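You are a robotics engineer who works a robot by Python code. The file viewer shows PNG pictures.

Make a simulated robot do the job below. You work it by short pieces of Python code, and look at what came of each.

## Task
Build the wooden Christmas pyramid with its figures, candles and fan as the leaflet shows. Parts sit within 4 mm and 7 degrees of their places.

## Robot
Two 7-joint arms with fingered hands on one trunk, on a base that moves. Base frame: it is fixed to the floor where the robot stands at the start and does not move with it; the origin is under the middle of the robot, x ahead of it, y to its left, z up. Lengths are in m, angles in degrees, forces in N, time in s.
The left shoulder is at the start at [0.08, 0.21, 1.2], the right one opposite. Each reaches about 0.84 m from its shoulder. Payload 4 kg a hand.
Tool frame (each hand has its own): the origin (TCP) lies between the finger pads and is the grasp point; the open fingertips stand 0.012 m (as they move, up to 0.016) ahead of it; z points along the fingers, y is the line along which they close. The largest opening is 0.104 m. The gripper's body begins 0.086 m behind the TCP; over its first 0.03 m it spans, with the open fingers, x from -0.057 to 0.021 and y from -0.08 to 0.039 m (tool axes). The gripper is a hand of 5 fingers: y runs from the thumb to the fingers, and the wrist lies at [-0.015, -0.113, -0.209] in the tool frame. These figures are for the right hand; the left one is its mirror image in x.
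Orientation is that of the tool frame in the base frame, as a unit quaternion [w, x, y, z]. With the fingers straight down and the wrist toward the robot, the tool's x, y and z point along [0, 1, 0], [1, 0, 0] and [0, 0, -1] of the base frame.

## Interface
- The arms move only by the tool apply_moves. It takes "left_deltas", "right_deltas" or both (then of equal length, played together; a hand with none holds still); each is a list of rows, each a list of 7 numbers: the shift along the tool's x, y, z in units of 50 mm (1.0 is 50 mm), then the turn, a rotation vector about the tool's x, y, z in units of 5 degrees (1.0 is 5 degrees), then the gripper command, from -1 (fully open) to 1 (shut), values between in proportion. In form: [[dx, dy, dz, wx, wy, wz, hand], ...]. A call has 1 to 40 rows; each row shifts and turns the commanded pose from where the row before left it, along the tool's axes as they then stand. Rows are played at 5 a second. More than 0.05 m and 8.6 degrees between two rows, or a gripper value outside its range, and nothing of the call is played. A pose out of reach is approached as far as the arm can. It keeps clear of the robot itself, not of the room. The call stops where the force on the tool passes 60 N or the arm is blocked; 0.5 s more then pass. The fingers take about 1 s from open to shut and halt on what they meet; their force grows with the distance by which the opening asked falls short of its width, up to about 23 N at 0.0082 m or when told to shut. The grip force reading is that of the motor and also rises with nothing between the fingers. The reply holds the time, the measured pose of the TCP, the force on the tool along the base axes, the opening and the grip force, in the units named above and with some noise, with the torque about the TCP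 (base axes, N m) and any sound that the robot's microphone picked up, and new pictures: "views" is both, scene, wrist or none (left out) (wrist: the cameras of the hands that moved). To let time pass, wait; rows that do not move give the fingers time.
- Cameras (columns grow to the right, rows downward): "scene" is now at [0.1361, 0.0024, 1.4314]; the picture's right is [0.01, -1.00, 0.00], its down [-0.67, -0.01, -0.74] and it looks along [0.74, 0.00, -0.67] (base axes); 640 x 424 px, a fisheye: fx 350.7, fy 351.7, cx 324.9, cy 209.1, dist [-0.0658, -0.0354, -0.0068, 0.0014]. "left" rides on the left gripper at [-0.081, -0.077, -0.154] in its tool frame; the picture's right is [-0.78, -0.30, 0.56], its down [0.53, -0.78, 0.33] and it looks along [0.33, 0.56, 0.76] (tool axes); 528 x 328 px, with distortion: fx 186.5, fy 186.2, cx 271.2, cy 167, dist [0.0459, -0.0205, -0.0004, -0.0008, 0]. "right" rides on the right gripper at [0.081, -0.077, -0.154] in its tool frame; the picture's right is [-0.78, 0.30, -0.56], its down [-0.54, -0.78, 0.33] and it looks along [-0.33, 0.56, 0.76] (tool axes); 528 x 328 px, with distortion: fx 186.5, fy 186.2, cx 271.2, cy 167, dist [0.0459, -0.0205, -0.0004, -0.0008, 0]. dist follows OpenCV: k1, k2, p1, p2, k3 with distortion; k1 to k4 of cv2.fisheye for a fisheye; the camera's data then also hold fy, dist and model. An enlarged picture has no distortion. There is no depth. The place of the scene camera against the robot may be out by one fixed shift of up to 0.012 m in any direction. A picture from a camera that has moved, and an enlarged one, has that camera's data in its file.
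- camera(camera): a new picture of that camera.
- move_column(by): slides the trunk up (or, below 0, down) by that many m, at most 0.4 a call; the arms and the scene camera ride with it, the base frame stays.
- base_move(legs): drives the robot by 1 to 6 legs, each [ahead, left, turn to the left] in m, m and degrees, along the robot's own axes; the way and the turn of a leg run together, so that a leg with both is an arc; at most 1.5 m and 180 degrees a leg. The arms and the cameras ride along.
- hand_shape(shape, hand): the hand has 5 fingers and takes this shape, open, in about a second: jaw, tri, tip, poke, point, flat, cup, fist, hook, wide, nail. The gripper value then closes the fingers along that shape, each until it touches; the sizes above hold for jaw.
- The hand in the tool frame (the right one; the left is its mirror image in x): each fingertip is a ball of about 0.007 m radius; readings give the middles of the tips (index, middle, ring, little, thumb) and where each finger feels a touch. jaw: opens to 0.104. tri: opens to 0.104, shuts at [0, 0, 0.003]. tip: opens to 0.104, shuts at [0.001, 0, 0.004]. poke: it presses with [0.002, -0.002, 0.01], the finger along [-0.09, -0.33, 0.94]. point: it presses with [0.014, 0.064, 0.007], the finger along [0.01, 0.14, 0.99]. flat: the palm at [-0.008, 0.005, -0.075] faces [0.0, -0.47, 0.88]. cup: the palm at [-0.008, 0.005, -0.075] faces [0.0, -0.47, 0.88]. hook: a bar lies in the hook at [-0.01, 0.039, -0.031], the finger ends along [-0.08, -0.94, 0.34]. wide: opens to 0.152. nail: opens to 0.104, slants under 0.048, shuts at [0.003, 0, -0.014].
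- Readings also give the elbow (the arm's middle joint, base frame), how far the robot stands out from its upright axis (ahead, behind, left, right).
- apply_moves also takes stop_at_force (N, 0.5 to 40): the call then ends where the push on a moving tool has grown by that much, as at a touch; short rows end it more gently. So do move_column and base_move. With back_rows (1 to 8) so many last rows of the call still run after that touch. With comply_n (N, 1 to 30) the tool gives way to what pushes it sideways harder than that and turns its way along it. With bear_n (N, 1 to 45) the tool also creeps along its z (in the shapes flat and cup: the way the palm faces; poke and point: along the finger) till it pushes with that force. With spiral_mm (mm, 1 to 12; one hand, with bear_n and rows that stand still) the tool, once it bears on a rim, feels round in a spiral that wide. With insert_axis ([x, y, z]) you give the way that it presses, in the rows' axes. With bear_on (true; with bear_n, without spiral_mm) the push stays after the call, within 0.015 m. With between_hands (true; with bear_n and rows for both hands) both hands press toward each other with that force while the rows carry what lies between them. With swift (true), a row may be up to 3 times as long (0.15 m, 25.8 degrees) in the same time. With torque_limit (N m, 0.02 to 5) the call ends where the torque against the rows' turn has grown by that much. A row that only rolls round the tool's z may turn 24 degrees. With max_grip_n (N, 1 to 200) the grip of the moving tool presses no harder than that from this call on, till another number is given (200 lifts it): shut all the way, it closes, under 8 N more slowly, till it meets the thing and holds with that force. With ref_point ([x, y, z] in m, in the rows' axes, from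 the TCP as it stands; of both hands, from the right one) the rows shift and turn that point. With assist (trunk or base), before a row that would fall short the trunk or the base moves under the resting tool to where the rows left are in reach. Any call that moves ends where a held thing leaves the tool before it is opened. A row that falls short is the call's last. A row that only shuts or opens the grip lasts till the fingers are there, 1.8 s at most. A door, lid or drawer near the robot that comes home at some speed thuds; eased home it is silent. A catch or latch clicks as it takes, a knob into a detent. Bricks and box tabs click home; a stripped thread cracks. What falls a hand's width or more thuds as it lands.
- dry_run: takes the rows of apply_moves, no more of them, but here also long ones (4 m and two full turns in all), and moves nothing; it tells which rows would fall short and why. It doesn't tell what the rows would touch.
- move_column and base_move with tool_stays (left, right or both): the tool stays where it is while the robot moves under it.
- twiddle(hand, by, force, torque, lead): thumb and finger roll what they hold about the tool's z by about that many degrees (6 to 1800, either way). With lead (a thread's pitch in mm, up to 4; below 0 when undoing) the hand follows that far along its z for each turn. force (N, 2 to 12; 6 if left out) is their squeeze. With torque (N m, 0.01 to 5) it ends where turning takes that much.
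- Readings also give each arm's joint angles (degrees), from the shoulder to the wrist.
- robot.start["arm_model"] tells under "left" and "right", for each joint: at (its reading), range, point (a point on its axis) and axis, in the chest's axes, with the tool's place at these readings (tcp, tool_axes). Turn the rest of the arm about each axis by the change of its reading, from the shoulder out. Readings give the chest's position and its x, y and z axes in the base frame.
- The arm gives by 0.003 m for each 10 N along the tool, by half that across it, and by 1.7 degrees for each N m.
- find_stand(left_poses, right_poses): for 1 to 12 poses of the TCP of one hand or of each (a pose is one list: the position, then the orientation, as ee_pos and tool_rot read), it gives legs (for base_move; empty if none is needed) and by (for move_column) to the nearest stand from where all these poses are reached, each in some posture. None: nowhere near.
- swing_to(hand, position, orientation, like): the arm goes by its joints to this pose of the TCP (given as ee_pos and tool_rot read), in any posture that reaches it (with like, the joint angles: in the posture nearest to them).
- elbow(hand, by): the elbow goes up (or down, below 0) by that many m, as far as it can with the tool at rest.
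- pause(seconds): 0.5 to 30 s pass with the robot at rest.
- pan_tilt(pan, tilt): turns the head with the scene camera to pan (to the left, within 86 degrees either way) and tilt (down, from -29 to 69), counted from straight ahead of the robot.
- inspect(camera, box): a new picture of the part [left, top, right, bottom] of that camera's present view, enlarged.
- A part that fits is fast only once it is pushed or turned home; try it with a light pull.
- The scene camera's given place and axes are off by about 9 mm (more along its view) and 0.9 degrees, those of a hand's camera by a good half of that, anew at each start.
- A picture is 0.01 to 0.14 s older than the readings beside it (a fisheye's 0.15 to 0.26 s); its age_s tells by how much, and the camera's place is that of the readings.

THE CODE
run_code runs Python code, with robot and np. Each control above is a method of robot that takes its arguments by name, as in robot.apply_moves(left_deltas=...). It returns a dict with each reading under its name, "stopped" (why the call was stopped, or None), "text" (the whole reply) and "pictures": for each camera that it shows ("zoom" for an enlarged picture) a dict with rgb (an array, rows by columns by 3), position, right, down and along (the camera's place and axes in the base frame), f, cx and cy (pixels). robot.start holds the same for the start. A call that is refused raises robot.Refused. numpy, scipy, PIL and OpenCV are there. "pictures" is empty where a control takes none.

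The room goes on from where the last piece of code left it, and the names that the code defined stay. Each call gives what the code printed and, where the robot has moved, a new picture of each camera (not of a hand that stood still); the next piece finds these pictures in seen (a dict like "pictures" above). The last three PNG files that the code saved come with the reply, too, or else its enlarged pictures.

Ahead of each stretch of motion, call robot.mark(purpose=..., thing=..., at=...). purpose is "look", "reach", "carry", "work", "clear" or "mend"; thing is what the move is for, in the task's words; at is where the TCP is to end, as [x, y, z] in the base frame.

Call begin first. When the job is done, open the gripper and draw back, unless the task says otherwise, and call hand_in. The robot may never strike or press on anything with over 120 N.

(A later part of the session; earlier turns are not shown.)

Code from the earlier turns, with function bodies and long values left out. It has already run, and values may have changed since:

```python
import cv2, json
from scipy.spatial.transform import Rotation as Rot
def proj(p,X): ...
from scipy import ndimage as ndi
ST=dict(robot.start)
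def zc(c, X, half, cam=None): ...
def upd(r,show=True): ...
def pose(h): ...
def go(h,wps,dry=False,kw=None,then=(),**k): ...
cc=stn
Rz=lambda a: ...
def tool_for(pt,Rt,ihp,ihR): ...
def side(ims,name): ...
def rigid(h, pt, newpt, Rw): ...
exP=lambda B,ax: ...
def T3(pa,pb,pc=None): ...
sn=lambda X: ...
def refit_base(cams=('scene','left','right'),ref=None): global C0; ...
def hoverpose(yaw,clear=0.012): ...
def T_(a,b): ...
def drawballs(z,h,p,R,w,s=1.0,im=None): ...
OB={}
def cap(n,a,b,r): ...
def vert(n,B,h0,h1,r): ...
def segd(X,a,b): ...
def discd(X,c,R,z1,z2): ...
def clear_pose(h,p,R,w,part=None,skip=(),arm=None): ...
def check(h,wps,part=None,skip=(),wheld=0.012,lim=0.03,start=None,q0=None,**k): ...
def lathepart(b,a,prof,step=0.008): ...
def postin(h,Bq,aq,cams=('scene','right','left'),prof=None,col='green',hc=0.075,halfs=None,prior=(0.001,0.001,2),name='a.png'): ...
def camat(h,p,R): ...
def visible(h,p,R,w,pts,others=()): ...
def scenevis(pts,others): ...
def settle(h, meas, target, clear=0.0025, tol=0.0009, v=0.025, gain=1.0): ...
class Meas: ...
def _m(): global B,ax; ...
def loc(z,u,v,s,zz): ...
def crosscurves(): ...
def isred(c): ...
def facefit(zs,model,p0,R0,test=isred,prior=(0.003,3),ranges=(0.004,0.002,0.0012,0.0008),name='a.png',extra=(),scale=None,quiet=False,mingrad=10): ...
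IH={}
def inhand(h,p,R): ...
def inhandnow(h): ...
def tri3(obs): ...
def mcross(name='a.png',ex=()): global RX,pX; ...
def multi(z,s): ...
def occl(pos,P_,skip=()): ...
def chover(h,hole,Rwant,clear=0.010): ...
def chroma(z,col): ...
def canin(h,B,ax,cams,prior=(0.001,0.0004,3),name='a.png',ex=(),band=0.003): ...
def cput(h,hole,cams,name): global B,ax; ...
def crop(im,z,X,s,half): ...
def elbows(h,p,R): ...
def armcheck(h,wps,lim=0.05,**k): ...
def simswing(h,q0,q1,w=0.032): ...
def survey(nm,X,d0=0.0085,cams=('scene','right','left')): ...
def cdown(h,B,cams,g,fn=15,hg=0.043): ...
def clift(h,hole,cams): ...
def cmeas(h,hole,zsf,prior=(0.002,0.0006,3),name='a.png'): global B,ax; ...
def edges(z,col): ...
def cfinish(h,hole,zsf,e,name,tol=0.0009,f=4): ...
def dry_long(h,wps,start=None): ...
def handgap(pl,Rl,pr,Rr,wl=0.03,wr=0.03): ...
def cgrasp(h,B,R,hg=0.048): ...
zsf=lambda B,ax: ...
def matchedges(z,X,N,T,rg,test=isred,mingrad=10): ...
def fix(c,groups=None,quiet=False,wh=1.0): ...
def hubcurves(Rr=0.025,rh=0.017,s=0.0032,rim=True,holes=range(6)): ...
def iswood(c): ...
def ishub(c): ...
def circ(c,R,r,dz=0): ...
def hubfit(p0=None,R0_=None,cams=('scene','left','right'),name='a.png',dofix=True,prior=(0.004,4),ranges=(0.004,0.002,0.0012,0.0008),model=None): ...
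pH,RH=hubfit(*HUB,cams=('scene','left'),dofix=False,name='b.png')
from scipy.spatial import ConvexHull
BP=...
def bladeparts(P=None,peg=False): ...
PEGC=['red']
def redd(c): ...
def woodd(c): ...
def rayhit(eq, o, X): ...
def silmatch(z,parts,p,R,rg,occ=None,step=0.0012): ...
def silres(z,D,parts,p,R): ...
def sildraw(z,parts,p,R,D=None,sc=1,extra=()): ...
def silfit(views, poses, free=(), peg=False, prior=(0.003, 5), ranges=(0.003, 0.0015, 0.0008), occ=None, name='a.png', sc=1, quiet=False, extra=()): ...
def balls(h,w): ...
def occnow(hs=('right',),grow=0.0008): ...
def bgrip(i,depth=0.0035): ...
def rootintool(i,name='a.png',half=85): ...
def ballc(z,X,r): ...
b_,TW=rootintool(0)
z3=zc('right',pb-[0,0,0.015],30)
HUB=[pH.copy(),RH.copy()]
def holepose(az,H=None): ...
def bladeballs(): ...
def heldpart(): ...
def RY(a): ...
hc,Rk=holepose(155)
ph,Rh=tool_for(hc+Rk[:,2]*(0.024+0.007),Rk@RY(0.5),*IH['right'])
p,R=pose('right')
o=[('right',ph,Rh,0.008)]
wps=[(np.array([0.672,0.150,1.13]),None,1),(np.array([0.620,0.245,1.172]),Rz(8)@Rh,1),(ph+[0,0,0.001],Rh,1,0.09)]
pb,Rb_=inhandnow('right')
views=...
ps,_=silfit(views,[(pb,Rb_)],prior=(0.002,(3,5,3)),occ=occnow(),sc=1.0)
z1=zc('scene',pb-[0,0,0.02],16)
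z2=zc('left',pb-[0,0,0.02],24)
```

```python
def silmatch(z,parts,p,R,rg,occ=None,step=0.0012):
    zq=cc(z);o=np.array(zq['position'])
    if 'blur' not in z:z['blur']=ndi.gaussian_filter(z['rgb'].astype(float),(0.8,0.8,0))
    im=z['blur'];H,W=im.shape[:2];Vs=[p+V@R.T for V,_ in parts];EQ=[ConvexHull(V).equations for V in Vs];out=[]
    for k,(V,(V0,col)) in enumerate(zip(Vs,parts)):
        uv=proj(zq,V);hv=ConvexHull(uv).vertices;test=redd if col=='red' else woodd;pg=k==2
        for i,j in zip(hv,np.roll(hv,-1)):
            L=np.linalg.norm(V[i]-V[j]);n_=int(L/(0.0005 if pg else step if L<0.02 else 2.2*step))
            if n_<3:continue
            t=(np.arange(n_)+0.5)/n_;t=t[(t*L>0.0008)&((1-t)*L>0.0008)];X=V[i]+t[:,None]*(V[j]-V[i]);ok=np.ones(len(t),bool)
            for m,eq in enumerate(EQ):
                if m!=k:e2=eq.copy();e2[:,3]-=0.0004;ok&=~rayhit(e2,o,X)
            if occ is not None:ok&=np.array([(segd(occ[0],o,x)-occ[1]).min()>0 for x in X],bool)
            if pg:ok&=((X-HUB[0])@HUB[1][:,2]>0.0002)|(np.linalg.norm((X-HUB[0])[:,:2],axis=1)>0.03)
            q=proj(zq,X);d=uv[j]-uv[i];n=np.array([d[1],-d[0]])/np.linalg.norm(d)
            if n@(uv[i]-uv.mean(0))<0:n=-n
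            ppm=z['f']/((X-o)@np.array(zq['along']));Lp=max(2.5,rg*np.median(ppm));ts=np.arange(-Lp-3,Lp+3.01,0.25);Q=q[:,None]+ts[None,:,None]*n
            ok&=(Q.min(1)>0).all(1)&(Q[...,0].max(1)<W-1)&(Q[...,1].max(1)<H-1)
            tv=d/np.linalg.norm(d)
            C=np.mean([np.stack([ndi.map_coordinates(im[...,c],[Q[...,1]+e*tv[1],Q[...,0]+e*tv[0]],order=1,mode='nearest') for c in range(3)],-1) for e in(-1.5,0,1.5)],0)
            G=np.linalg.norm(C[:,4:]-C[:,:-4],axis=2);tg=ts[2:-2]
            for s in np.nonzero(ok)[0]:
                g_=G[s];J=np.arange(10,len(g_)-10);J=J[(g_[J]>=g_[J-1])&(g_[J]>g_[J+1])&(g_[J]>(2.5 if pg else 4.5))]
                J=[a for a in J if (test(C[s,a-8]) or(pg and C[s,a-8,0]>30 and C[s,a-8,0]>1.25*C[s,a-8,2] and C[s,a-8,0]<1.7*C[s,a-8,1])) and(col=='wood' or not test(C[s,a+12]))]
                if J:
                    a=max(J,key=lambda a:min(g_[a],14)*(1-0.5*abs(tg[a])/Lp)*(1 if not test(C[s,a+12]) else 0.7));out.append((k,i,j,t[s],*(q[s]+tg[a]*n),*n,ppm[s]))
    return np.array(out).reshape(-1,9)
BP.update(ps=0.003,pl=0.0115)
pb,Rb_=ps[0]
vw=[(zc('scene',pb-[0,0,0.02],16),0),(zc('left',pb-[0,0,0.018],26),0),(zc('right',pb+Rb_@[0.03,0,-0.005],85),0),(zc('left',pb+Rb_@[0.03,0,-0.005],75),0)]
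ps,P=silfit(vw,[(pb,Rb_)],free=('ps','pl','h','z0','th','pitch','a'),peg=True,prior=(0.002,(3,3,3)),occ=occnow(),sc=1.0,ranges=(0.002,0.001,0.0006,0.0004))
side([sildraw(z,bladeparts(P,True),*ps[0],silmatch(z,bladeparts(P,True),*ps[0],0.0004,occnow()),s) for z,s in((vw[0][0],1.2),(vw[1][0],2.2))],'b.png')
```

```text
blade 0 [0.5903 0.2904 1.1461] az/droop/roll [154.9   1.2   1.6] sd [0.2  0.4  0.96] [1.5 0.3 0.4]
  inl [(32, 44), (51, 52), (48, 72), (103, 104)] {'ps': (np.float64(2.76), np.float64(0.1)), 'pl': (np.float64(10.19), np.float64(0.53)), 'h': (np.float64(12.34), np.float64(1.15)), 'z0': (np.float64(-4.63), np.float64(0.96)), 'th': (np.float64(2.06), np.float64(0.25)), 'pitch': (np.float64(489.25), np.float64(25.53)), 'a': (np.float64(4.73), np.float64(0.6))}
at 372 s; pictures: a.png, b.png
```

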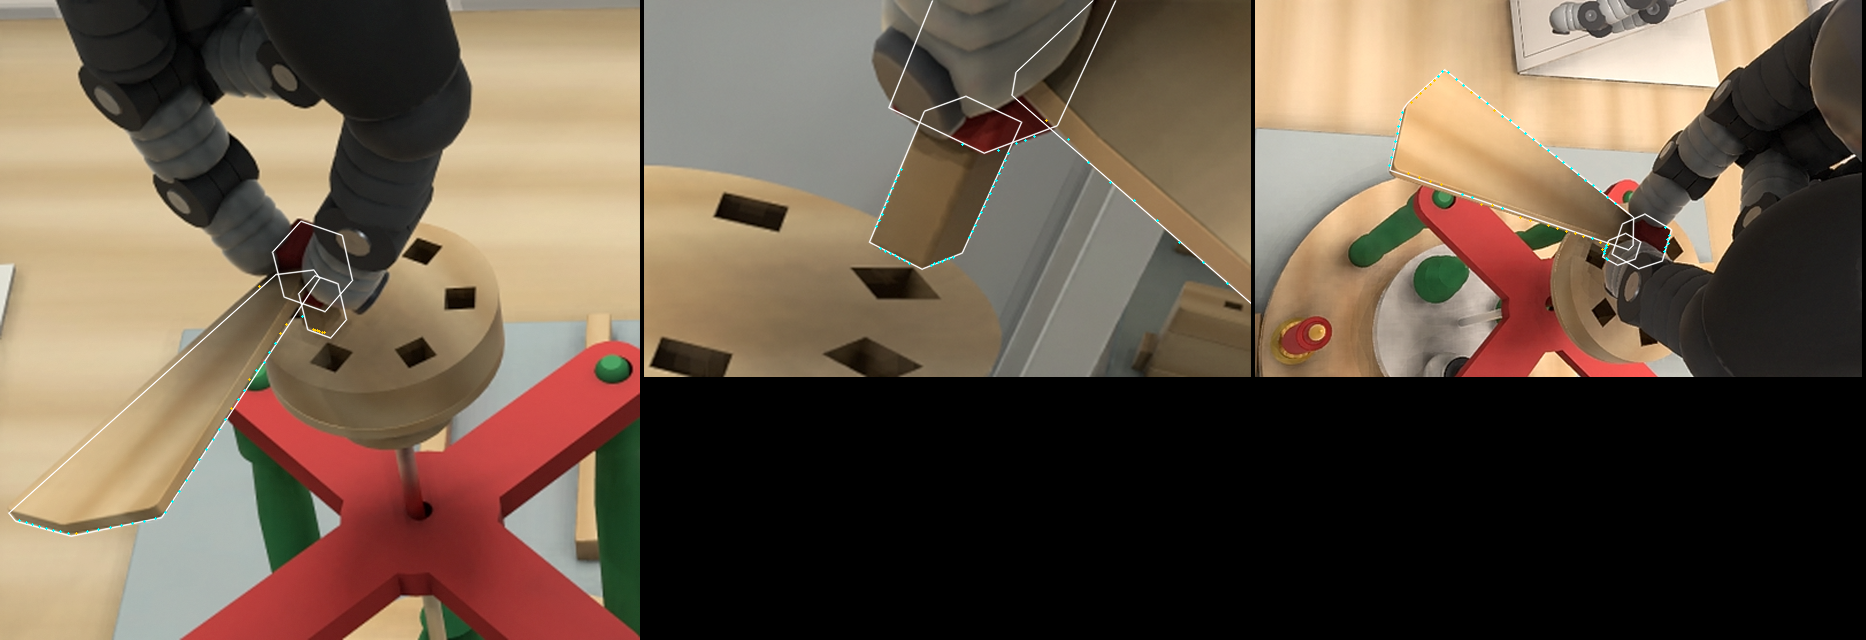

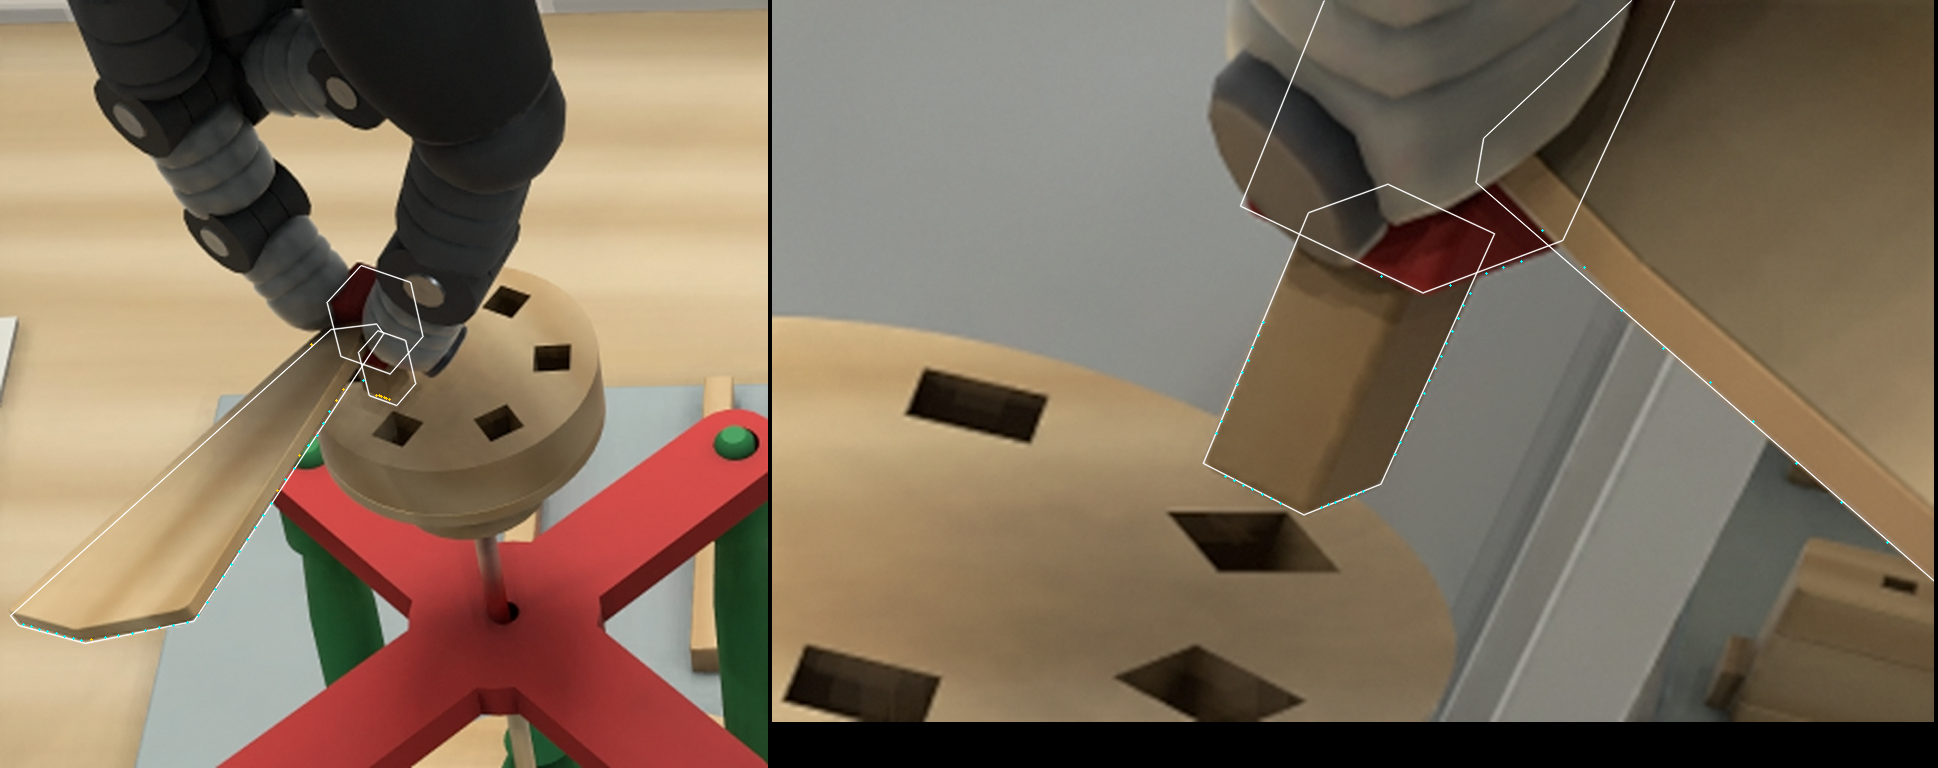

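```python
BP.update(P);pb,Rb_=ps[0]
def avgzoom(c,X,half,n=4):
    zs=[zc(c,X,half) for _ in range(n)];z=dict(zs[0])
    same=[q for q in zs if abs(q['cx']-z['cx'])<1e-6 and abs(q['f']-z['f'])<1e-6 and q['rgb'].shape==z['rgb'].shape]
    z['rgb']=np.mean([q['rgb'].astype(float) for q in same],0);z['n']=len(same);return z
def cropz(z,X,half,sc,curves=(),lo=None,hi=None):
    zq=cc(z);u,v=np.round(proj(zq,X)[0]).astype(int);im=np.pad(z['rgb'].astype(float),((half,half),(half,half),(0,0)))[v:v+2*half,u:u+2*half]
    lo=np.percentile(im,3) if lo is None else lo;hi=np.percentile(im,99.7) if hi is None else hi
    im=cv2.resize(np.clip((im-lo)/(hi-lo)*255,0,255).astype(np.uint8),None,fx=sc,fy=sc,interpolation=cv2.INTER_CUBIC);cols=[(255,0,0),(0,255,255),(255,0,255),(0,0,255),(255,255,0)]
    for i,cv in enumerate(curves):
        uv=(proj(zq,cv)-[u-half,v-half]+.5)*sc-.5;cv2.polylines(im,[np.round(uv*16).astype(np.int32)],False,cols[i%5],1,cv2.LINE_AA,4)
    return im
def sq(c,R,s,dz=0):return c+np.array([[s,s,dz],[s,-s,dz],[-s,-s,dz],[-s,s,dz],[s,s,dz]])@R.T
pe=pb-Rb_[:,2]*(BP['h']+BP['pl'])
z1=avgzoom('scene',hc,16);z2=avgzoom('left',hc,26);print(z1['n'],z2['n'],z1['f'],z2['f'])
z3=avgzoom('right',pe,26)
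side([cropz(z1,pe-[0,0,0.004],55,8),cropz(z3,pe-[0,0,0.004],110,4)],'a.png')
side([cropz(z1,pe-[0,0,0.004],55,8,[sq(pe,Rb_,BP['ps']),sq(hc,Rk,0.0032)]),cropz(z3,pe-[0,0,0.004],110,4,[sq(pe,Rb_,BP['ps']),sq(hc,Rk,0.0032)])],'b.png')
```

```text
4 4 2387.5 1935.5
at 372 s; pictures: a.png, b.png
```

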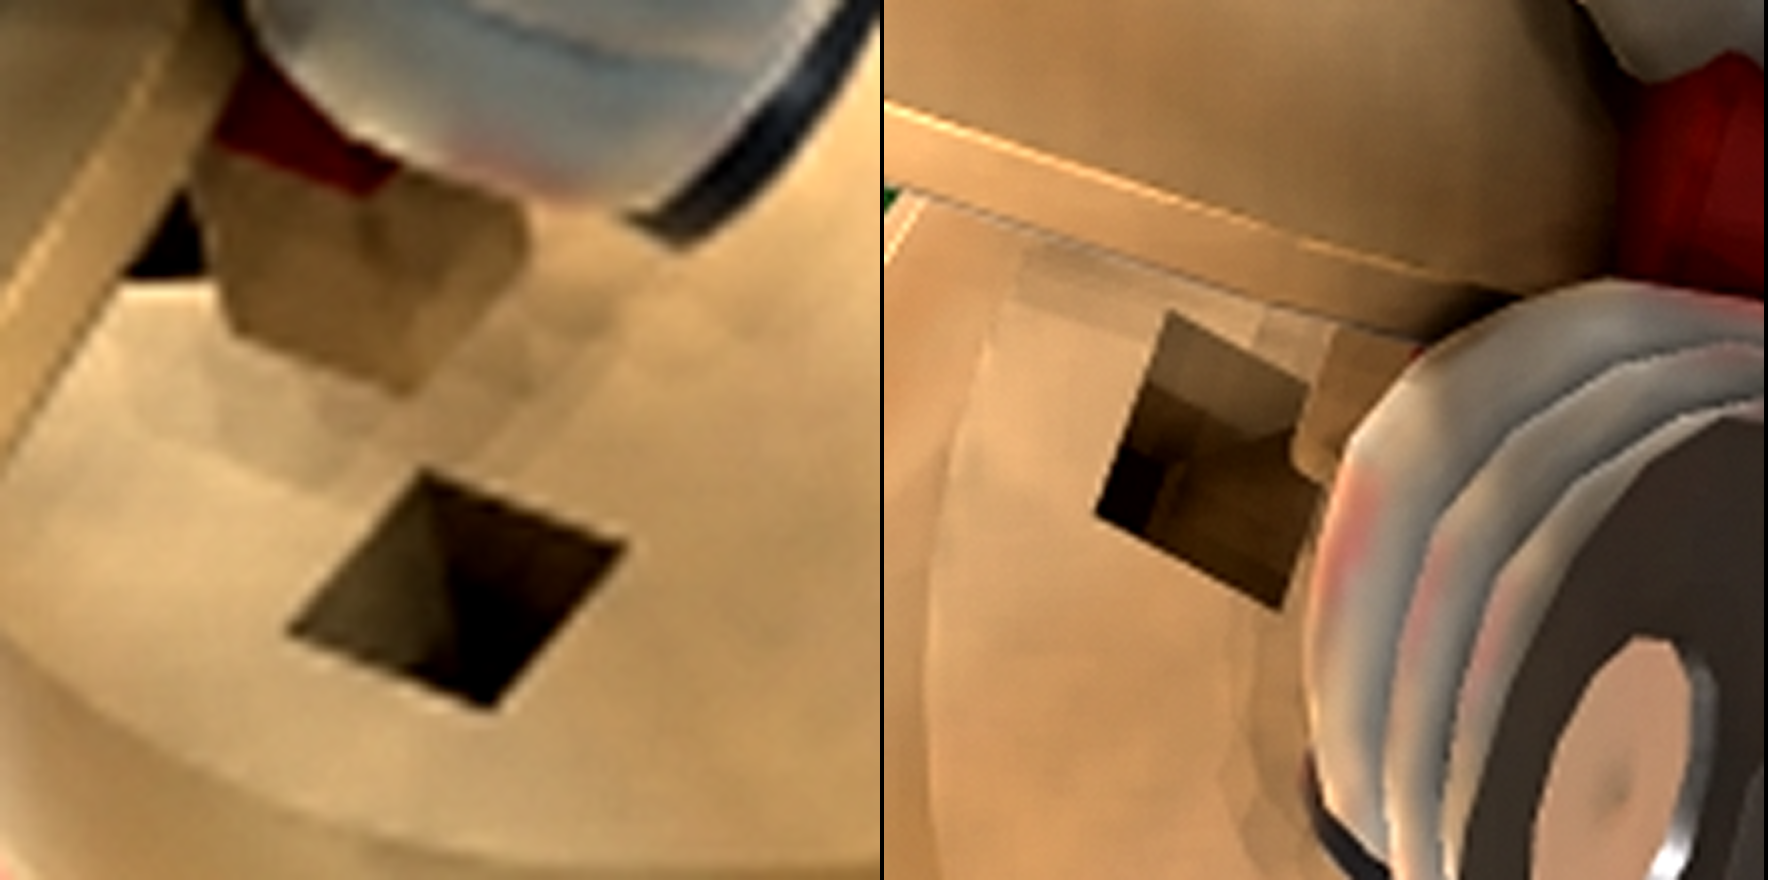

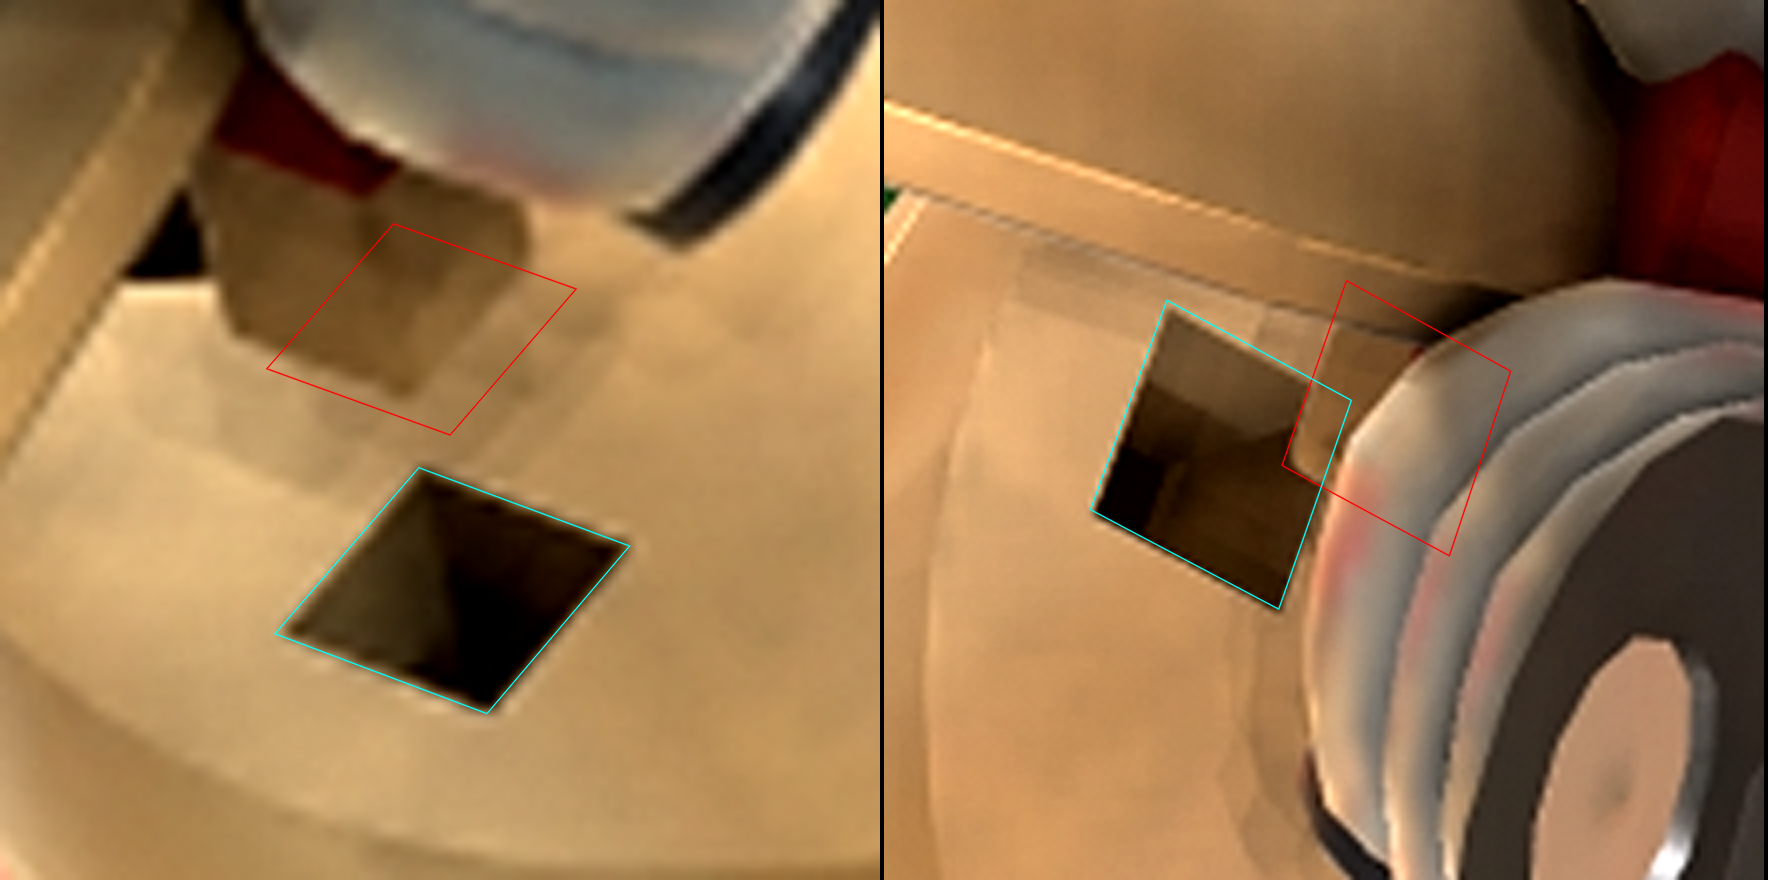

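```python
PLACED={}   # hub-hole index -> (p,R) of blades on the hub
def bodies(p,R,peg=True):return [ConvexHull(p+V@R.T).equations for V,_ in bladeparts(peg=peg)]
def eprof(z,A,B,Nw,eqs,occ,rg,trim=0.0007,zmin=None):
    zq=cc(z);o=np.array(zq['position']);L=np.linalg.norm(B-A);t=np.arange(trim,L-trim+1e-9,0.00025)/L;X=A+t[:,None]*(B-A);ok=np.ones(len(t),bool)
    for eq,gr in eqs:e2=eq.copy();e2[:,3]-=gr;ok&=~rayhit(e2,o,X)
    if occ is not None:ok&=np.array([(segd(occ[0],o,x)-occ[1]).min()>0 for x in X],bool)
    if zmin is not None:ok&=X[:,2]>zmin
    if ok.sum()<4:return None
    X=X[ok];q=proj(zq,X);d=(proj(zq,B)-proj(zq,A))[0];n=np.array([d[1],-d[0]])/np.linalg.norm(d);M=X.mean(0);J2=np.array([(proj(zq,M+e*1e-5)-proj(zq,M))[0]/1e-5 for e in np.eye(3)]).T
    if n@J2@Nw<0:n=-n
    ppm=z['f']/((M-o)@np.array(zq['along']));ts=np.arange(-rg*ppm-3,rg*ppm+3,0.2);Q=q[:,None]+ts[None,:,None]*n;H,W=z['rgb'].shape[:2]
    if Q.min()<0 or Q[...,0].max()>W-1 or Q[...,1].max()>H-1:return None
    if 'bl' not in z:z['bl']=ndi.gaussian_filter(z['rgb'].astype(float),(0.6,0.6,0))
    C=np.stack([ndi.map_coordinates(z['bl'][...,c],[Q[...,1],Q[...,0]],order=1) for c in range(3)],-1);G=np.linalg.norm(C[:,6:]-C[:,:-6],axis=2)
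    Gp=np.mean(np.sqrt(np.minimum(G,60)+1),0)-1
    return dict(ts=ts[3:-3],G=Gp,Gl=G.mean(0),n=n,J=n@J2,ppm=ppm,w=len(X)*0.25*np.linalg.norm(d)/ppm/L,cam=z['cam'],X=X,Jn=n@J2@Nw)
def gridbest(E,rg,step,sig=None):
    a=np.arange(-rg,rg+1e-9,step);D=np.stack(np.meshgrid(a,a,a,indexing='ij'),-1).reshape(-1,3)
    S=sum(np.sqrt(min(e['w'],5))*np.interp(D@e['J'],e['ts'],ndi.maximum_filter1d(e['G'],3),left=0,right=0) for e in E)
    if sig:S=S-(D**2).sum(1)/sig**2
    return D[S.argmax()]
def peaks(E,d,win=0.0003):
    for e in E:
        t0=e['J']@d;m=np.abs(e['ts']-t0)<=max(win*e['ppm'],1.2);i=np.nonzero(m)[0]
        if not len(i):e['t']=None;continue
        j=i[e['Gl'][i].argmax()];e['t']=e['ts'][j] if i[0]<j<i[-1] and e['Gl'][j]>2.5 else None;e['g']=e['Gl'][j]
    return [e for e in E if e['t'] is not None]
def lsq(E,d0,sig):
    A=np.array([e['J']/e['ppm'] for e in E]);b=np.array([e['t']/e['ppm'] for e in E]);w0=np.array([min(e['w'],4)/4*min(e['g'],15)/15 for e in E])/0.00007**2;w=w0
    for _ in range(4):
        N=A.T@(A*w[:,None])+np.eye(3)/sig**2;d=np.linalg.solve(N,A.T@(w*b)+d0/sig**2);r=b-A@d;w=w0/(1+(r/0.00018)**2)
    return d,np.linalg.inv(N),r
HS=[0.0031]
def holeedges(z,hc,Rk,eqs,occ,rg):
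    V=sq(hc,Rk,HS[0]);E=[]
    for i in range(4):
        m=(V[i]+V[i+1])/2-hc;e=eprof(z,V[i],V[i+1],m/np.linalg.norm(m),eqs,occ,rg,0.0006)
        if e:e['nm']=z['cam'][0]+['+x','-y','-x','+y'][i];E.append(e)
    return E
def pegedges(z,pb,Rb_,eqs,occ,rg,zmin):
    V=pb+bladeparts(peg=True)[2][0]@Rb_.T;hv=ConvexHull(proj(cc(z),V)).vertices;E=[];c=V.mean(0)
    for i,j in zip(hv,np.roll(hv,-1)):
        if i%2==0 and j%2==0:continue
        m=(V[i]+V[j])/2-c;A,B=V[i],V[j];d=np.cross(B-A,A-cc(z)['position']);d/=np.linalg.norm(d);d*=np.sign(d@m)
        if i%2!=j%2:A,B=A-d*CR[0],B-d*CR[0]
        e=eprof(z,A,B,d,eqs,occ,rg,0.0008,zmin)
        if e:e['nm']=z['cam'][0]+('v' if i%2!=j%2 else 'b')+str(min(i,j)//2)+str(max(i,j)//2);E.append(e)
    return E
CR=[0.0]
def pegrel(hc,Rk,pb,Rb_,rg=0.0016,name='a.png',n=3,verbose=True,others=None):
    pe=pb-Rb_[:,2]*(BP['h']+BP['pl']);mid=(pe+hc)/2;zs=[avgzoom(c,mid,h_,n) for c,h_ in(('scene',16),('left',26),('right',26))];occ=occnow(grow=0.0012)
    oth=[(eq,0.0005) for p_,R_ in (others or PLACED.values()) for eq in bodies(p_,R_,False)]
    dh=np.zeros(3);dp=np.zeros(3)
    for it,r_ in enumerate((rg,0.0005)):
        b=bodies(pb+dp,Rb_)
        EH=[e for z in zs for e in holeedges(z,hc+dh,Rk,[(eq,0.0008 if it==0 else 0.00035) for eq in b]+oth,occ,r_*1.8)]
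        d=gridbest(EH,r_,0.0001,0.002);EH=peaks(EH,d,0.0005);d,CH,rH=lsq(EH,d,0.001);dh=dh+d;sh={}
        for z in zs:
            k=[i for i,e in enumerate(EH) if e['cam']==z['cam']];N=np.array([EH[i]['n'] for i in k]).reshape(-1,2);sh[z['cam']]=np.linalg.solve(N.T@N+0.3*np.eye(2),N.T@rH[k])
        EP=[e for z in zs for e in pegedges(z,pb+dp,Rb_,[(eq,0.0005) for eq in b[:2]]+oth,occ,r_*1.8,(hc+dh)[2]+0.0003)]
        for e in EP:e['ts']=e['ts']-e['n']@sh[e['cam']]*e['ppm']
        d=gridbest(EP,r_,0.0001,0.002);EP=peaks(EP,d);d,CP,rP=lsq(EP,d,0.001);dp=dp+d
    h2=hc+dh;p2=pb+dp;pe=pe+dp;rel=Rk.T@(pe-h2);sd=np.sqrt(np.diag(Rk.T@(CP+CH)@Rk))
    if verbose:
        print('  hole',(dh*1e3).round(2),{e['nm']:round(r*1e3,2) for e,r in zip(EH,rH)});print('  peg ',(dp*1e3).round(2),{e['nm']:round(r*1e3,2) for e,r in zip(EP,rP)})
    print('peg end in hole frame mm',(rel*1e3).round(2),'sd',(sd*1e3).round(2),'yaw/droop/roll',Rot.from_matrix(Rk.T@Rb_).as_euler('ZYX',degrees=True).round(1))
    if name:
        V=p2+bladeparts(peg=True)[2][0]@Rb_.T;ims=[]
        for z,hf in zip(zs,(46,78,78)):
            hv=ConvexHull(proj(cc(z),V)).vertices;ims.append(cropz(z,(pe+h2)/2+[0,0,0.001],hf,620/(2*hf),[V[np.r_[hv,hv[0]]],sq(h2,Rk,HS[0])]))
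        side(ims,name)
    return h2,p2,rel
pH,RH=hubfit(*HUB,cams=('scene','left'),dofix=False,name=None,ranges=(0.002,0.001,0.0007));HUB=[pH,RH];hc,Rk=holepose(155)
h2,p2,rel=pegrel(hc,Rk,pb,Rb_)
```

```text
face p [0.6054 0.2829 1.1146] tilt [-0.2  0.4] yaw 35.4 sd [0.13 0.16 0.09] [0.3  0.34 0.49] inl [(80, 81), (150, 152)]
  hole [ 0.07 -0.04 -0.08] {'s+x': np.float64(-0.0), 's-y': np.float64(0.08), 's-x': np.float64(0.07), 's+y': np.float64(-0.01), 'l+x': np.float64(0.12), 'l-y': np.float64(0.0), 'l-x': np.float64(-0.06), 'l+y': np.float64(0.02), 'r+x': np.float64(-0.01), 'r-y': np.float64(0.01), 'r-x': np.float64(0.15), 'r+y': np.float64(0.08)}
  peg  [0.04 0.81 0.3 ] {'sv22': np.float64(-0.0), 'lv33': np.float64(0.03), 'lb23': np.float64(-0.01), 'lb02': np.float64(0.04), 'lv00': np.float64(-0.04), 'rb13': np.float64(-0.2), 'rb23': np.float64(-0.18)}
peg end in hole frame mm [-0.17 -0.61  9.46] sd [0.07 0.08 0.07] yaw/droop/roll [-0.4  0.8  1.4]
at 372 s; pictures: a.png
```

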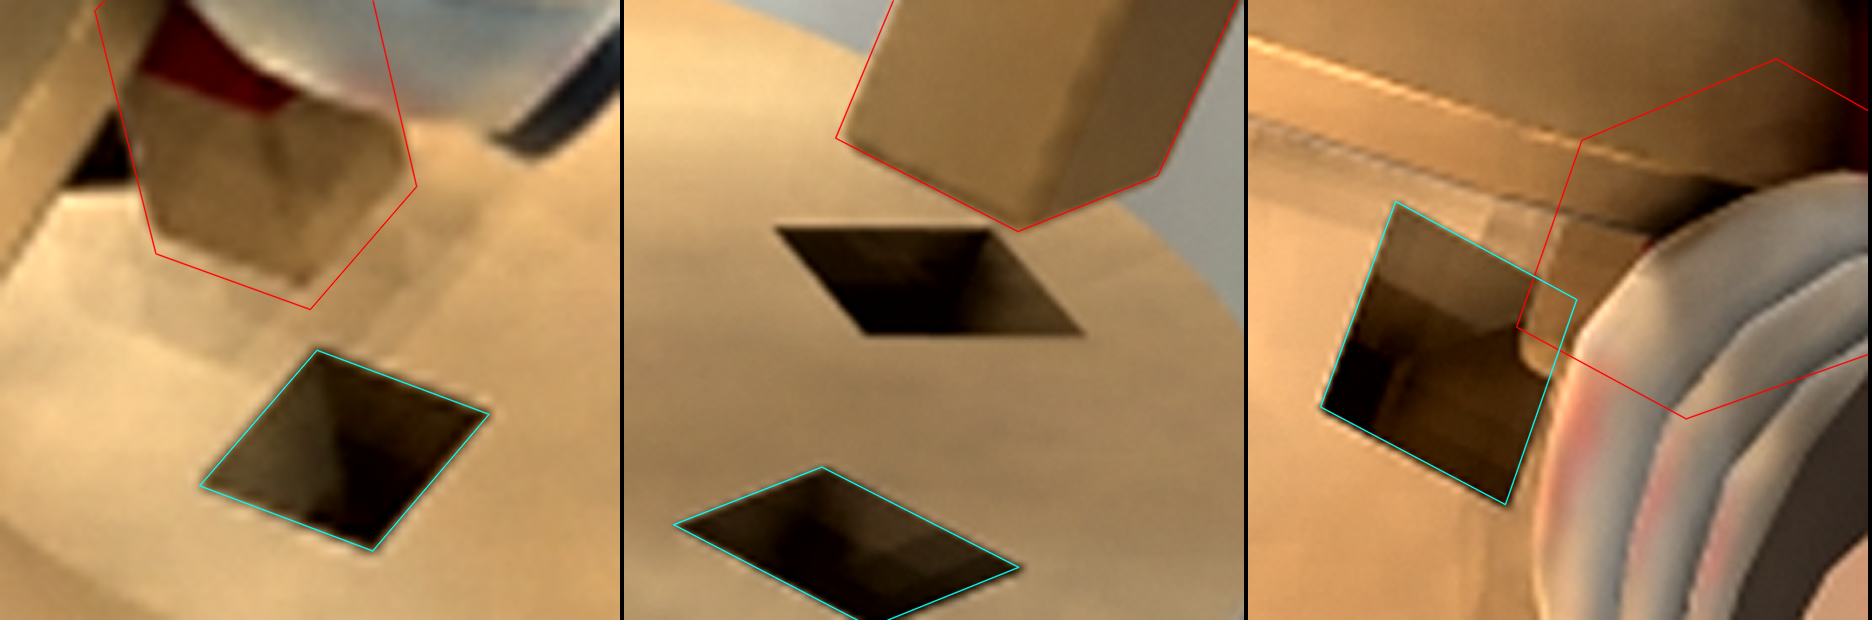

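```python
print([ (c,robot.camera(camera=c)['pictures'][c].get('age_s')) for c in('scene','left','right')])
r=upd(robot.pause(seconds=0.6));print(ST['t'],ST['right_ee_pos'])
for c in('scene','left','right'):fix(c,quiet=True)
h2,p2,rel=pegrel(hc,Rk,pb,Rb_)
```

```text
[('scene', 0.186), ('left', 0.034), ('right', 0.019)]
  >> left_mean force: [0.27, -0.06, -0.05]
  >> right_mean force: [-0.2, -0.25, -0.34]
372.8 [0.5902, 0.2913, 1.1458]
  hole [ 0.13 -0.05 -0.1 ] {'s+x': np.float64(0.04), 's-y': np.float64(0.08), 's-x': np.float64(0.02), 's+y': np.float64(-0.02), 'l+x': np.float64(0.17), 'l-y': np.float64(-0.0), 'l-x': np.float64(-0.09), 'l+y': np.float64(0.04), 'r+x': np.float64(-0.05), 'r-y': np.float64(0.01), 'r-x': np.float64(0.16), 'r+y': np.float64(0.08)}
  peg  [0.16 0.68 0.7 ] {'sb13': np.float64(-0.02), 'sb23': np.float64(-0.02), 'sv22': np.float64(0.02), 'lv33': np.float64(0.07), 'lb23': np.float64(-0.01), 'lb02': np.float64(0.03), 'lv00': np.float64(0.02), 'rb13': np.float64(0.08), 'rb23': np.float64(-0.06)}
peg end in hole frame mm [-0.28 -0.54  9.89] sd [0.06 0.07 0.06] yaw/droop/roll [-0.4  0.8  1.4]
at 373 s; pictures: scene, a.png
```

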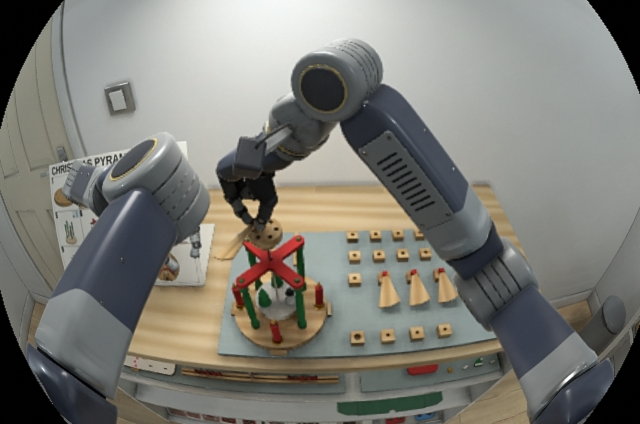

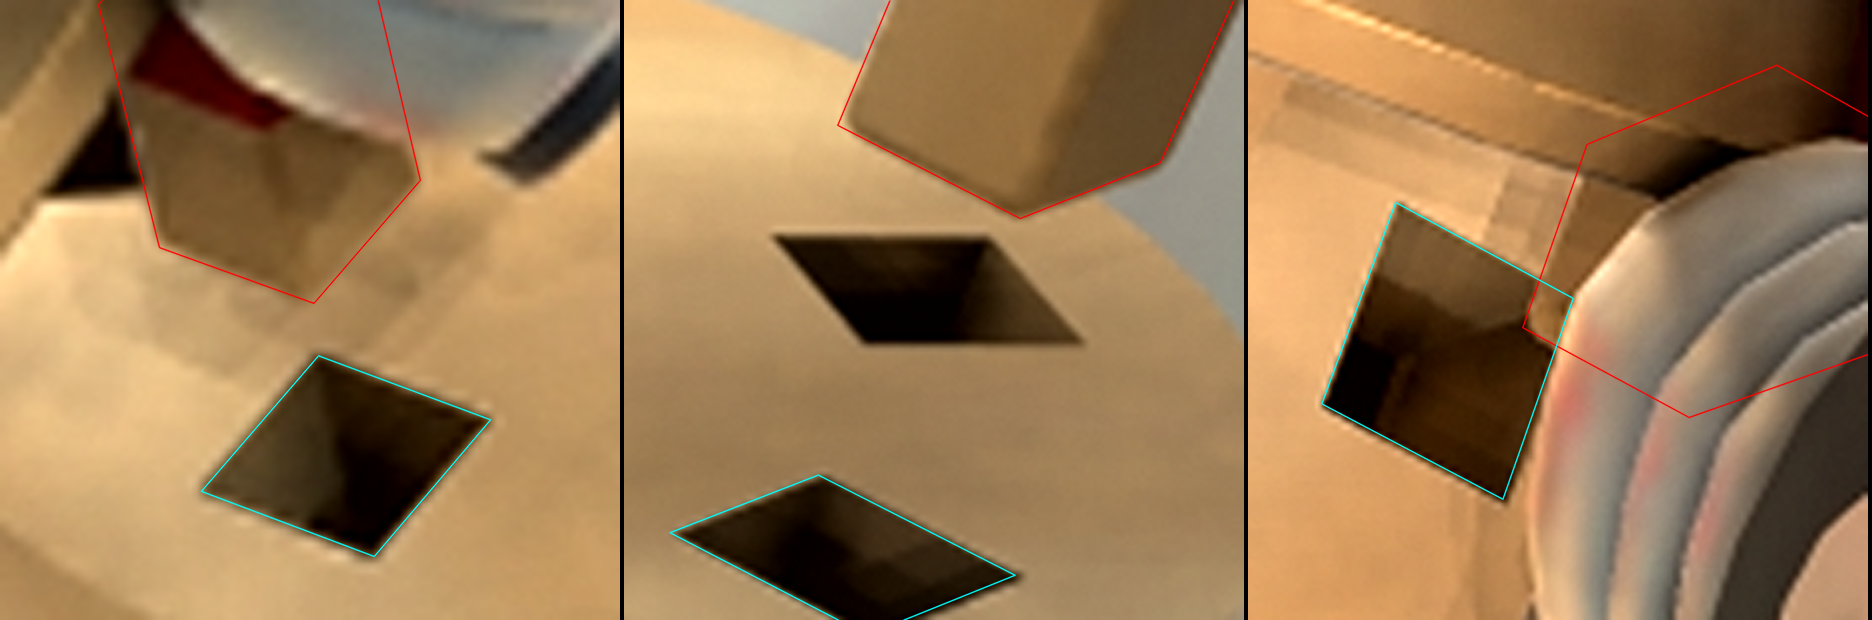

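```python
def bladeori(pb,Rb_,name='b.png',free=(),peg=True,pr=0.0004):
    vw=[(zc('scene',pb+Rb_@[0.03,0,-0.01],40),0),(zc('left',pb+Rb_@[0.03,0,-0.005],75),0),(zc('right',pb+Rb_@[0.03,0,-0.005],85),0),(zc('left',pb-[0,0,0.015],26),0)]
    vw=[v for v in vw if v[0] is not None]
    ps,P=silfit(vw,[(pb,Rb_)],free=free,peg=peg,prior=(pr,(2,2,2)),occ=occnow(),ranges=(0.0015,0.0008,0.0005),name=name)
    return ps[0],P
(pb2,Rb2),P=bladeori(p2,Rb_,free=('z0','pitch','th','w0','w1','x1','x2'))
print(Rk.T@(pb2-Rb2[:,2]*(BP['h']+BP['pl'])-h2)*1e3,Rot.from_matrix(Rk.T@Rb2).as_euler('ZYX',degrees=True).round(1))
```

```text
blade 0 [0.5903 0.291  1.1468] az/droop/roll [153.2   1.2   1.2] sd [0.16 0.22 0.14] [0.8 0.3 0.2]
  inl [(84, 84), (99, 101), (67, 73), (55, 57)] {'z0': (np.float64(-4.85), np.float64(0.26)), 'pitch': (np.float64(481.37), np.float64(16.92)), 'th': (np.float64(2.61), np.float64(0.6)), 'w0': (np.float64(5.56), np.float64(0.41)), 'w1': (np.float64(21.92), np.float64(0.42)), 'x1': (np.float64(69.66), np.float64(0.32)), 'x2': (np.float64(73.77), np.float64(0.34))}
[-0.2396 -0.5658  9.9211] [-2.2  0.9  0.9]
at 373 s; pictures: b.png
```

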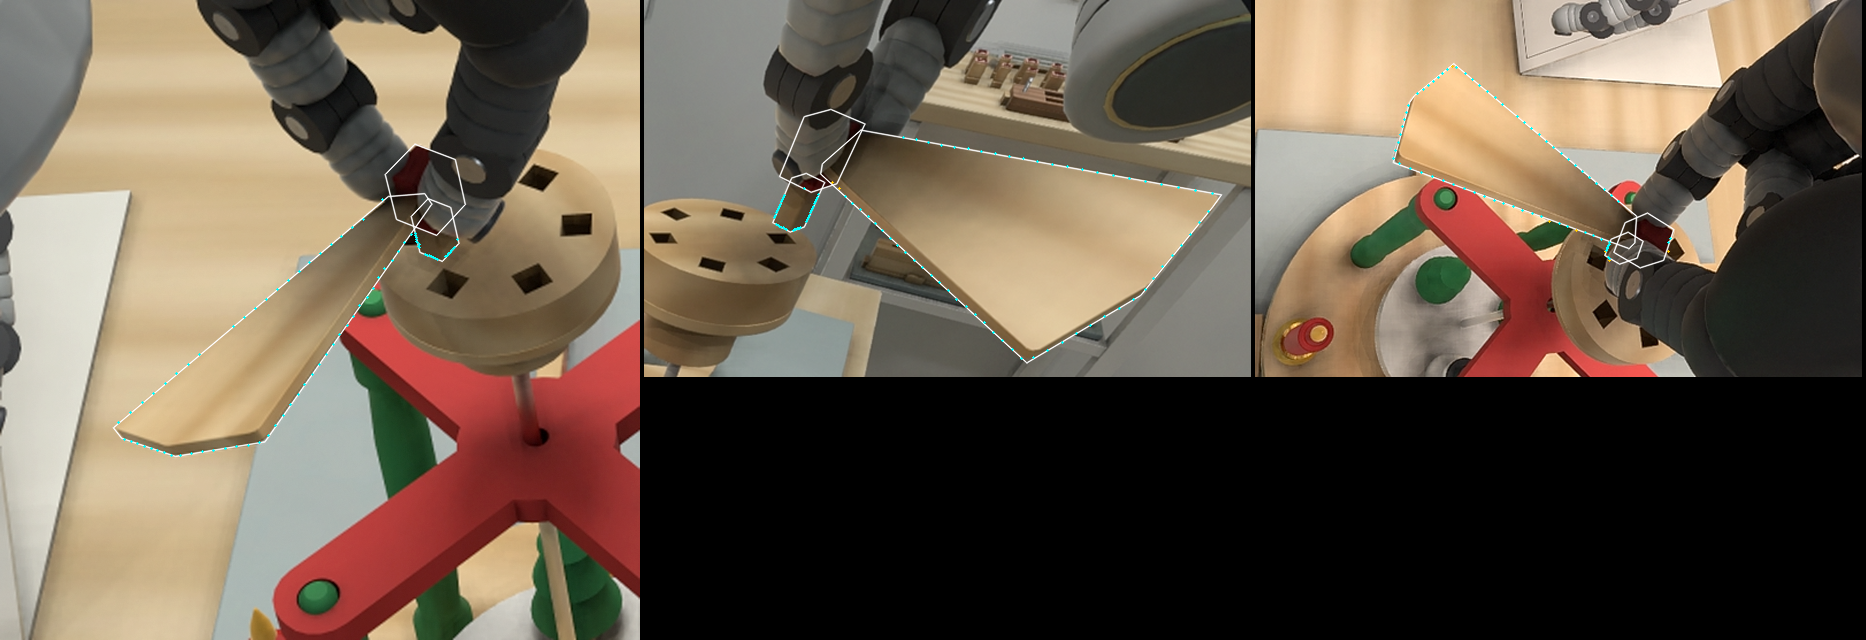

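```python
BP.update(P);pb,Rb_=pb2,Rb2;hc=h2
def st():print('t',ST['t'],'tips',[ST['right_fingertips'][i] for i in(0,4)],'w',ST['right_gripper_width'],'gf',ST['right_gripper_force'],'touch',ST.get('right_touch'),'ee',ST['right_ee_pos'])
st()
for k in range(2):
    r=upd(robot.pause(seconds=0.5));st()
    h2,p2,rel=pegrel(hc,Rk,pb,Rb_,verbose=False,name=None,n=1)
    (pb2,Rb2),_=bladeori(p2,Rb_,name=None)
```

```text
t 372.8 tips [[0.0005, 0.0088, 0.0029], [0.0008, -0.009, 0.0023]] w 0.0117 gf 12.0 touch [[0.0007, 0.0056, 0.0033], None, None, None, [0.0012, -0.0052, 0.0016]] ee [0.5902, 0.2913, 1.1458]
  >> left_mean force: [0.03, -0.12, 0.04]
  >> right_mean force: [-0.21, -0.11, 0.07]
t 373.3 tips [[0.0005, 0.0088, 0.0029], [0.0008, -0.009, 0.0023]] w 0.0117 gf 12.7 touch [[0.001, 0.0055, 0.0032], None, None, None, [0.0009, -0.0051, 0.0026]] ee [0.5902, 0.2913, 1.1458]
peg end in hole frame mm [-0.33 -0.55  9.86] sd [0.06 0.07 0.06] yaw/droop/roll [-2.2  0.9  0.9]
blade 0 [0.5903 0.2911 1.1469] az/droop/roll [153.2   1.2   1.2] sd [0.1  0.17 0.11] [0.4 0.2 0.2]
  inl [(79, 83), (98, 101), (54, 71), (54, 57)] {}
  >> left_mean force: [0.27, 0.18, -0.07]
  >> right_mean force: [-0.19, 0.09, 0.6]
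t 373.8 tips [[0.0005, 0.0088, 0.0029], [0.0008, -0.009, 0.0023]] w 0.0117 gf 12.2 touch [[0.001, 0.0048, 0.0032], None, None, None, [0.001, -0.005, 0.0023]] ee [0.5902, 0.2913, 1.1458]
peg end in hole frame mm [-0.35 -0.51  9.81] sd [0.08 0.08 0.07] yaw/droop/roll [-2.2  0.9  0.9]
blade 0 [0.5903 0.2912 1.1469] az/droop/roll [153.1   1.2   1. ] sd [0.11 0.17 0.11] [0.4 0.2 0.2]
  inl [(81, 82), (94, 95), (7, 42), (49, 52)] {}
at 374 s; pictures: scene, 4837_zoom.png, 4839_zoom.png, 4841_zoom.png
```

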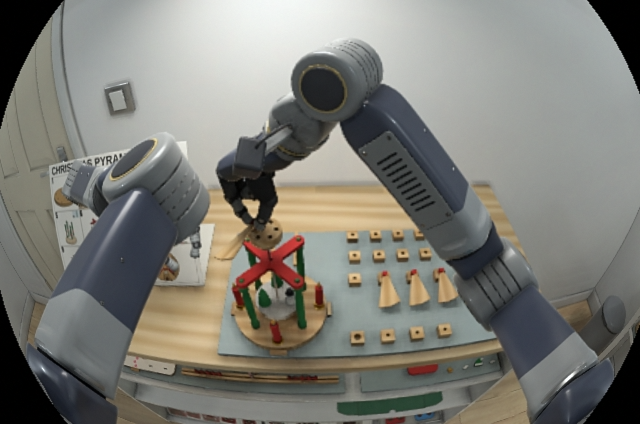

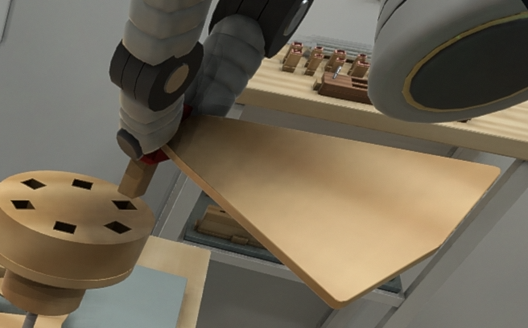

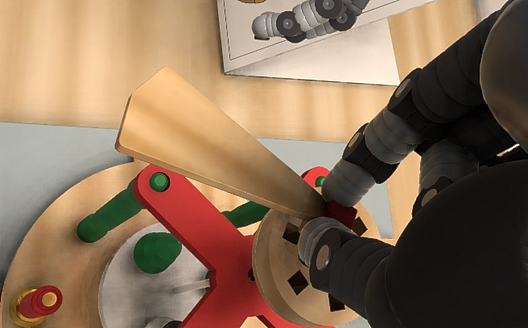

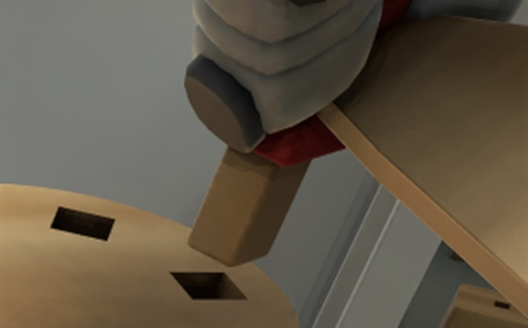

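```python
HOLD=[0,0,0,0,0,0,1]
def pegend(pb,Rb_):return pb-Rb_[:,2]*(BP['h']+BP['pl'])
def measure(hc,Rk,pb,Rb_,name='a.png',verbose=False,ori=True,rg=0.0016):
    for c in('scene','left','right'):fix(c,quiet=True)
    if ori:
        vw=[(zc('scene',pb+Rb_@[0.03,0,-0.01],40),0),(zc('left',pb+Rb_@[0.03,0,-0.005],75),0),(zc('right',pb+Rb_@[0.03,0,-0.005],85),0),(zc('left',pb-[0,0,0.015],26),0)]
        ps,_=silfit([v for v in vw if v[0] is not None],[(pb,Rb_)],peg=True,prior=(0.0015,(2,2,2)),occ=occall(),ranges=(0.003,0.0015,0.0008,0.0005),name='b.png' if verbose else None);pb,Rb_=ps[0]
    h2,p2,rel=pegrel(hc,Rk,pb,Rb_,verbose=verbose,name=name,n=2,rg=rg);inhand('right',p2,Rb_)
    return h2,p2,Rb_,rel
def occall():
    X,r=occnow();Xb,rb=bladeballs()
    for p_,R_ in PLACED.values():X=np.vstack([X,p_+Xb@R_.T]);r=np.r_[r,rb+0.002]
    return X,r
def aim(hc,Rk,pb,Rb_,dz,rot=True,off=(0,0),v=0.02,still=4,droop=0.8,kw=None):
    pe=pegend(pb,Rb_);Rw=(Rk@RY(droop))@Rb_.T if rot else np.eye(3);tg=hc+Rk@np.array([off[0],off[1],dz])
    pt_,Rt_=rigid('right',pe,tg,Rw);r=go('right',[(pt_,Rt_,1)],v=v,wv=8,then=[HOLD]*still,kw=kw)
    Rn=Rw@Rb_;return tg+Rn[:,2]*(BP['h']+BP['pl']),Rn,r
fix('right',quiet=True)
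pb,Rb_=p2,Rb2;hc=h2
pb,Rb_,r=aim(hc,Rk,pb,Rb_,0.0015)
hc,pb,Rb_,rel=measure(hc,Rk,pb,Rb_,verbose=True)
```

```text
>> left_mean force: [-0.22, -0.42, 0.18]
  >> right_mean force: [-0.05, 0.15, -0.13]
right est [0.5898 0.2899 1.1369] meas-pred mm [ 0.2 -0.9 -0. ] deg [-0.1  0.2 -0.1] F [-0.9, -0.2, -0.1] T [0.01, -0.01, 0.03] w 0.0117 gf 12.2 q [ -3  70 -40  84  57 -95  -1] t 375.4
  touch [[0.001, 0.0047, 0.0038], None, None, None, [0.0009, -0.0045, 0.0021]] tips [[0.0005, 0.0088, 0.0029], [-0.008, -0.0034, -0.059], [0.0008, -0.009, 0.0023]]
blade 0 [0.5902 0.2891 1.1372] az/droop/roll [155.3   1.1   0.5] sd [0.11 0.17 0.12] [0.3 0.2 0.2]
  inl [(75, 79), (102, 105), (73, 74), (55, 56)] {}
  hole [ 0.32 -0.5  -0.56] {'s+x': np.float64(0.05), 's+y': np.float64(-0.0), 'r+x': np.float64(-0.04), 'r+y': np.float64(-0.0)}
  peg  [ 0.    2.32 -0.48] {'sv11': np.float64(0.0), 'lv33': np.float64(0.03), 'lv00': np.float64(0.04)}
peg end in hole frame mm [ 0.33 -1.23  0.22] sd [0.26 0.26 1.08] yaw/droop/roll [-0.1  0.7  0.2]
at 375 s; pictures: scene, right, b.png, a.png
```

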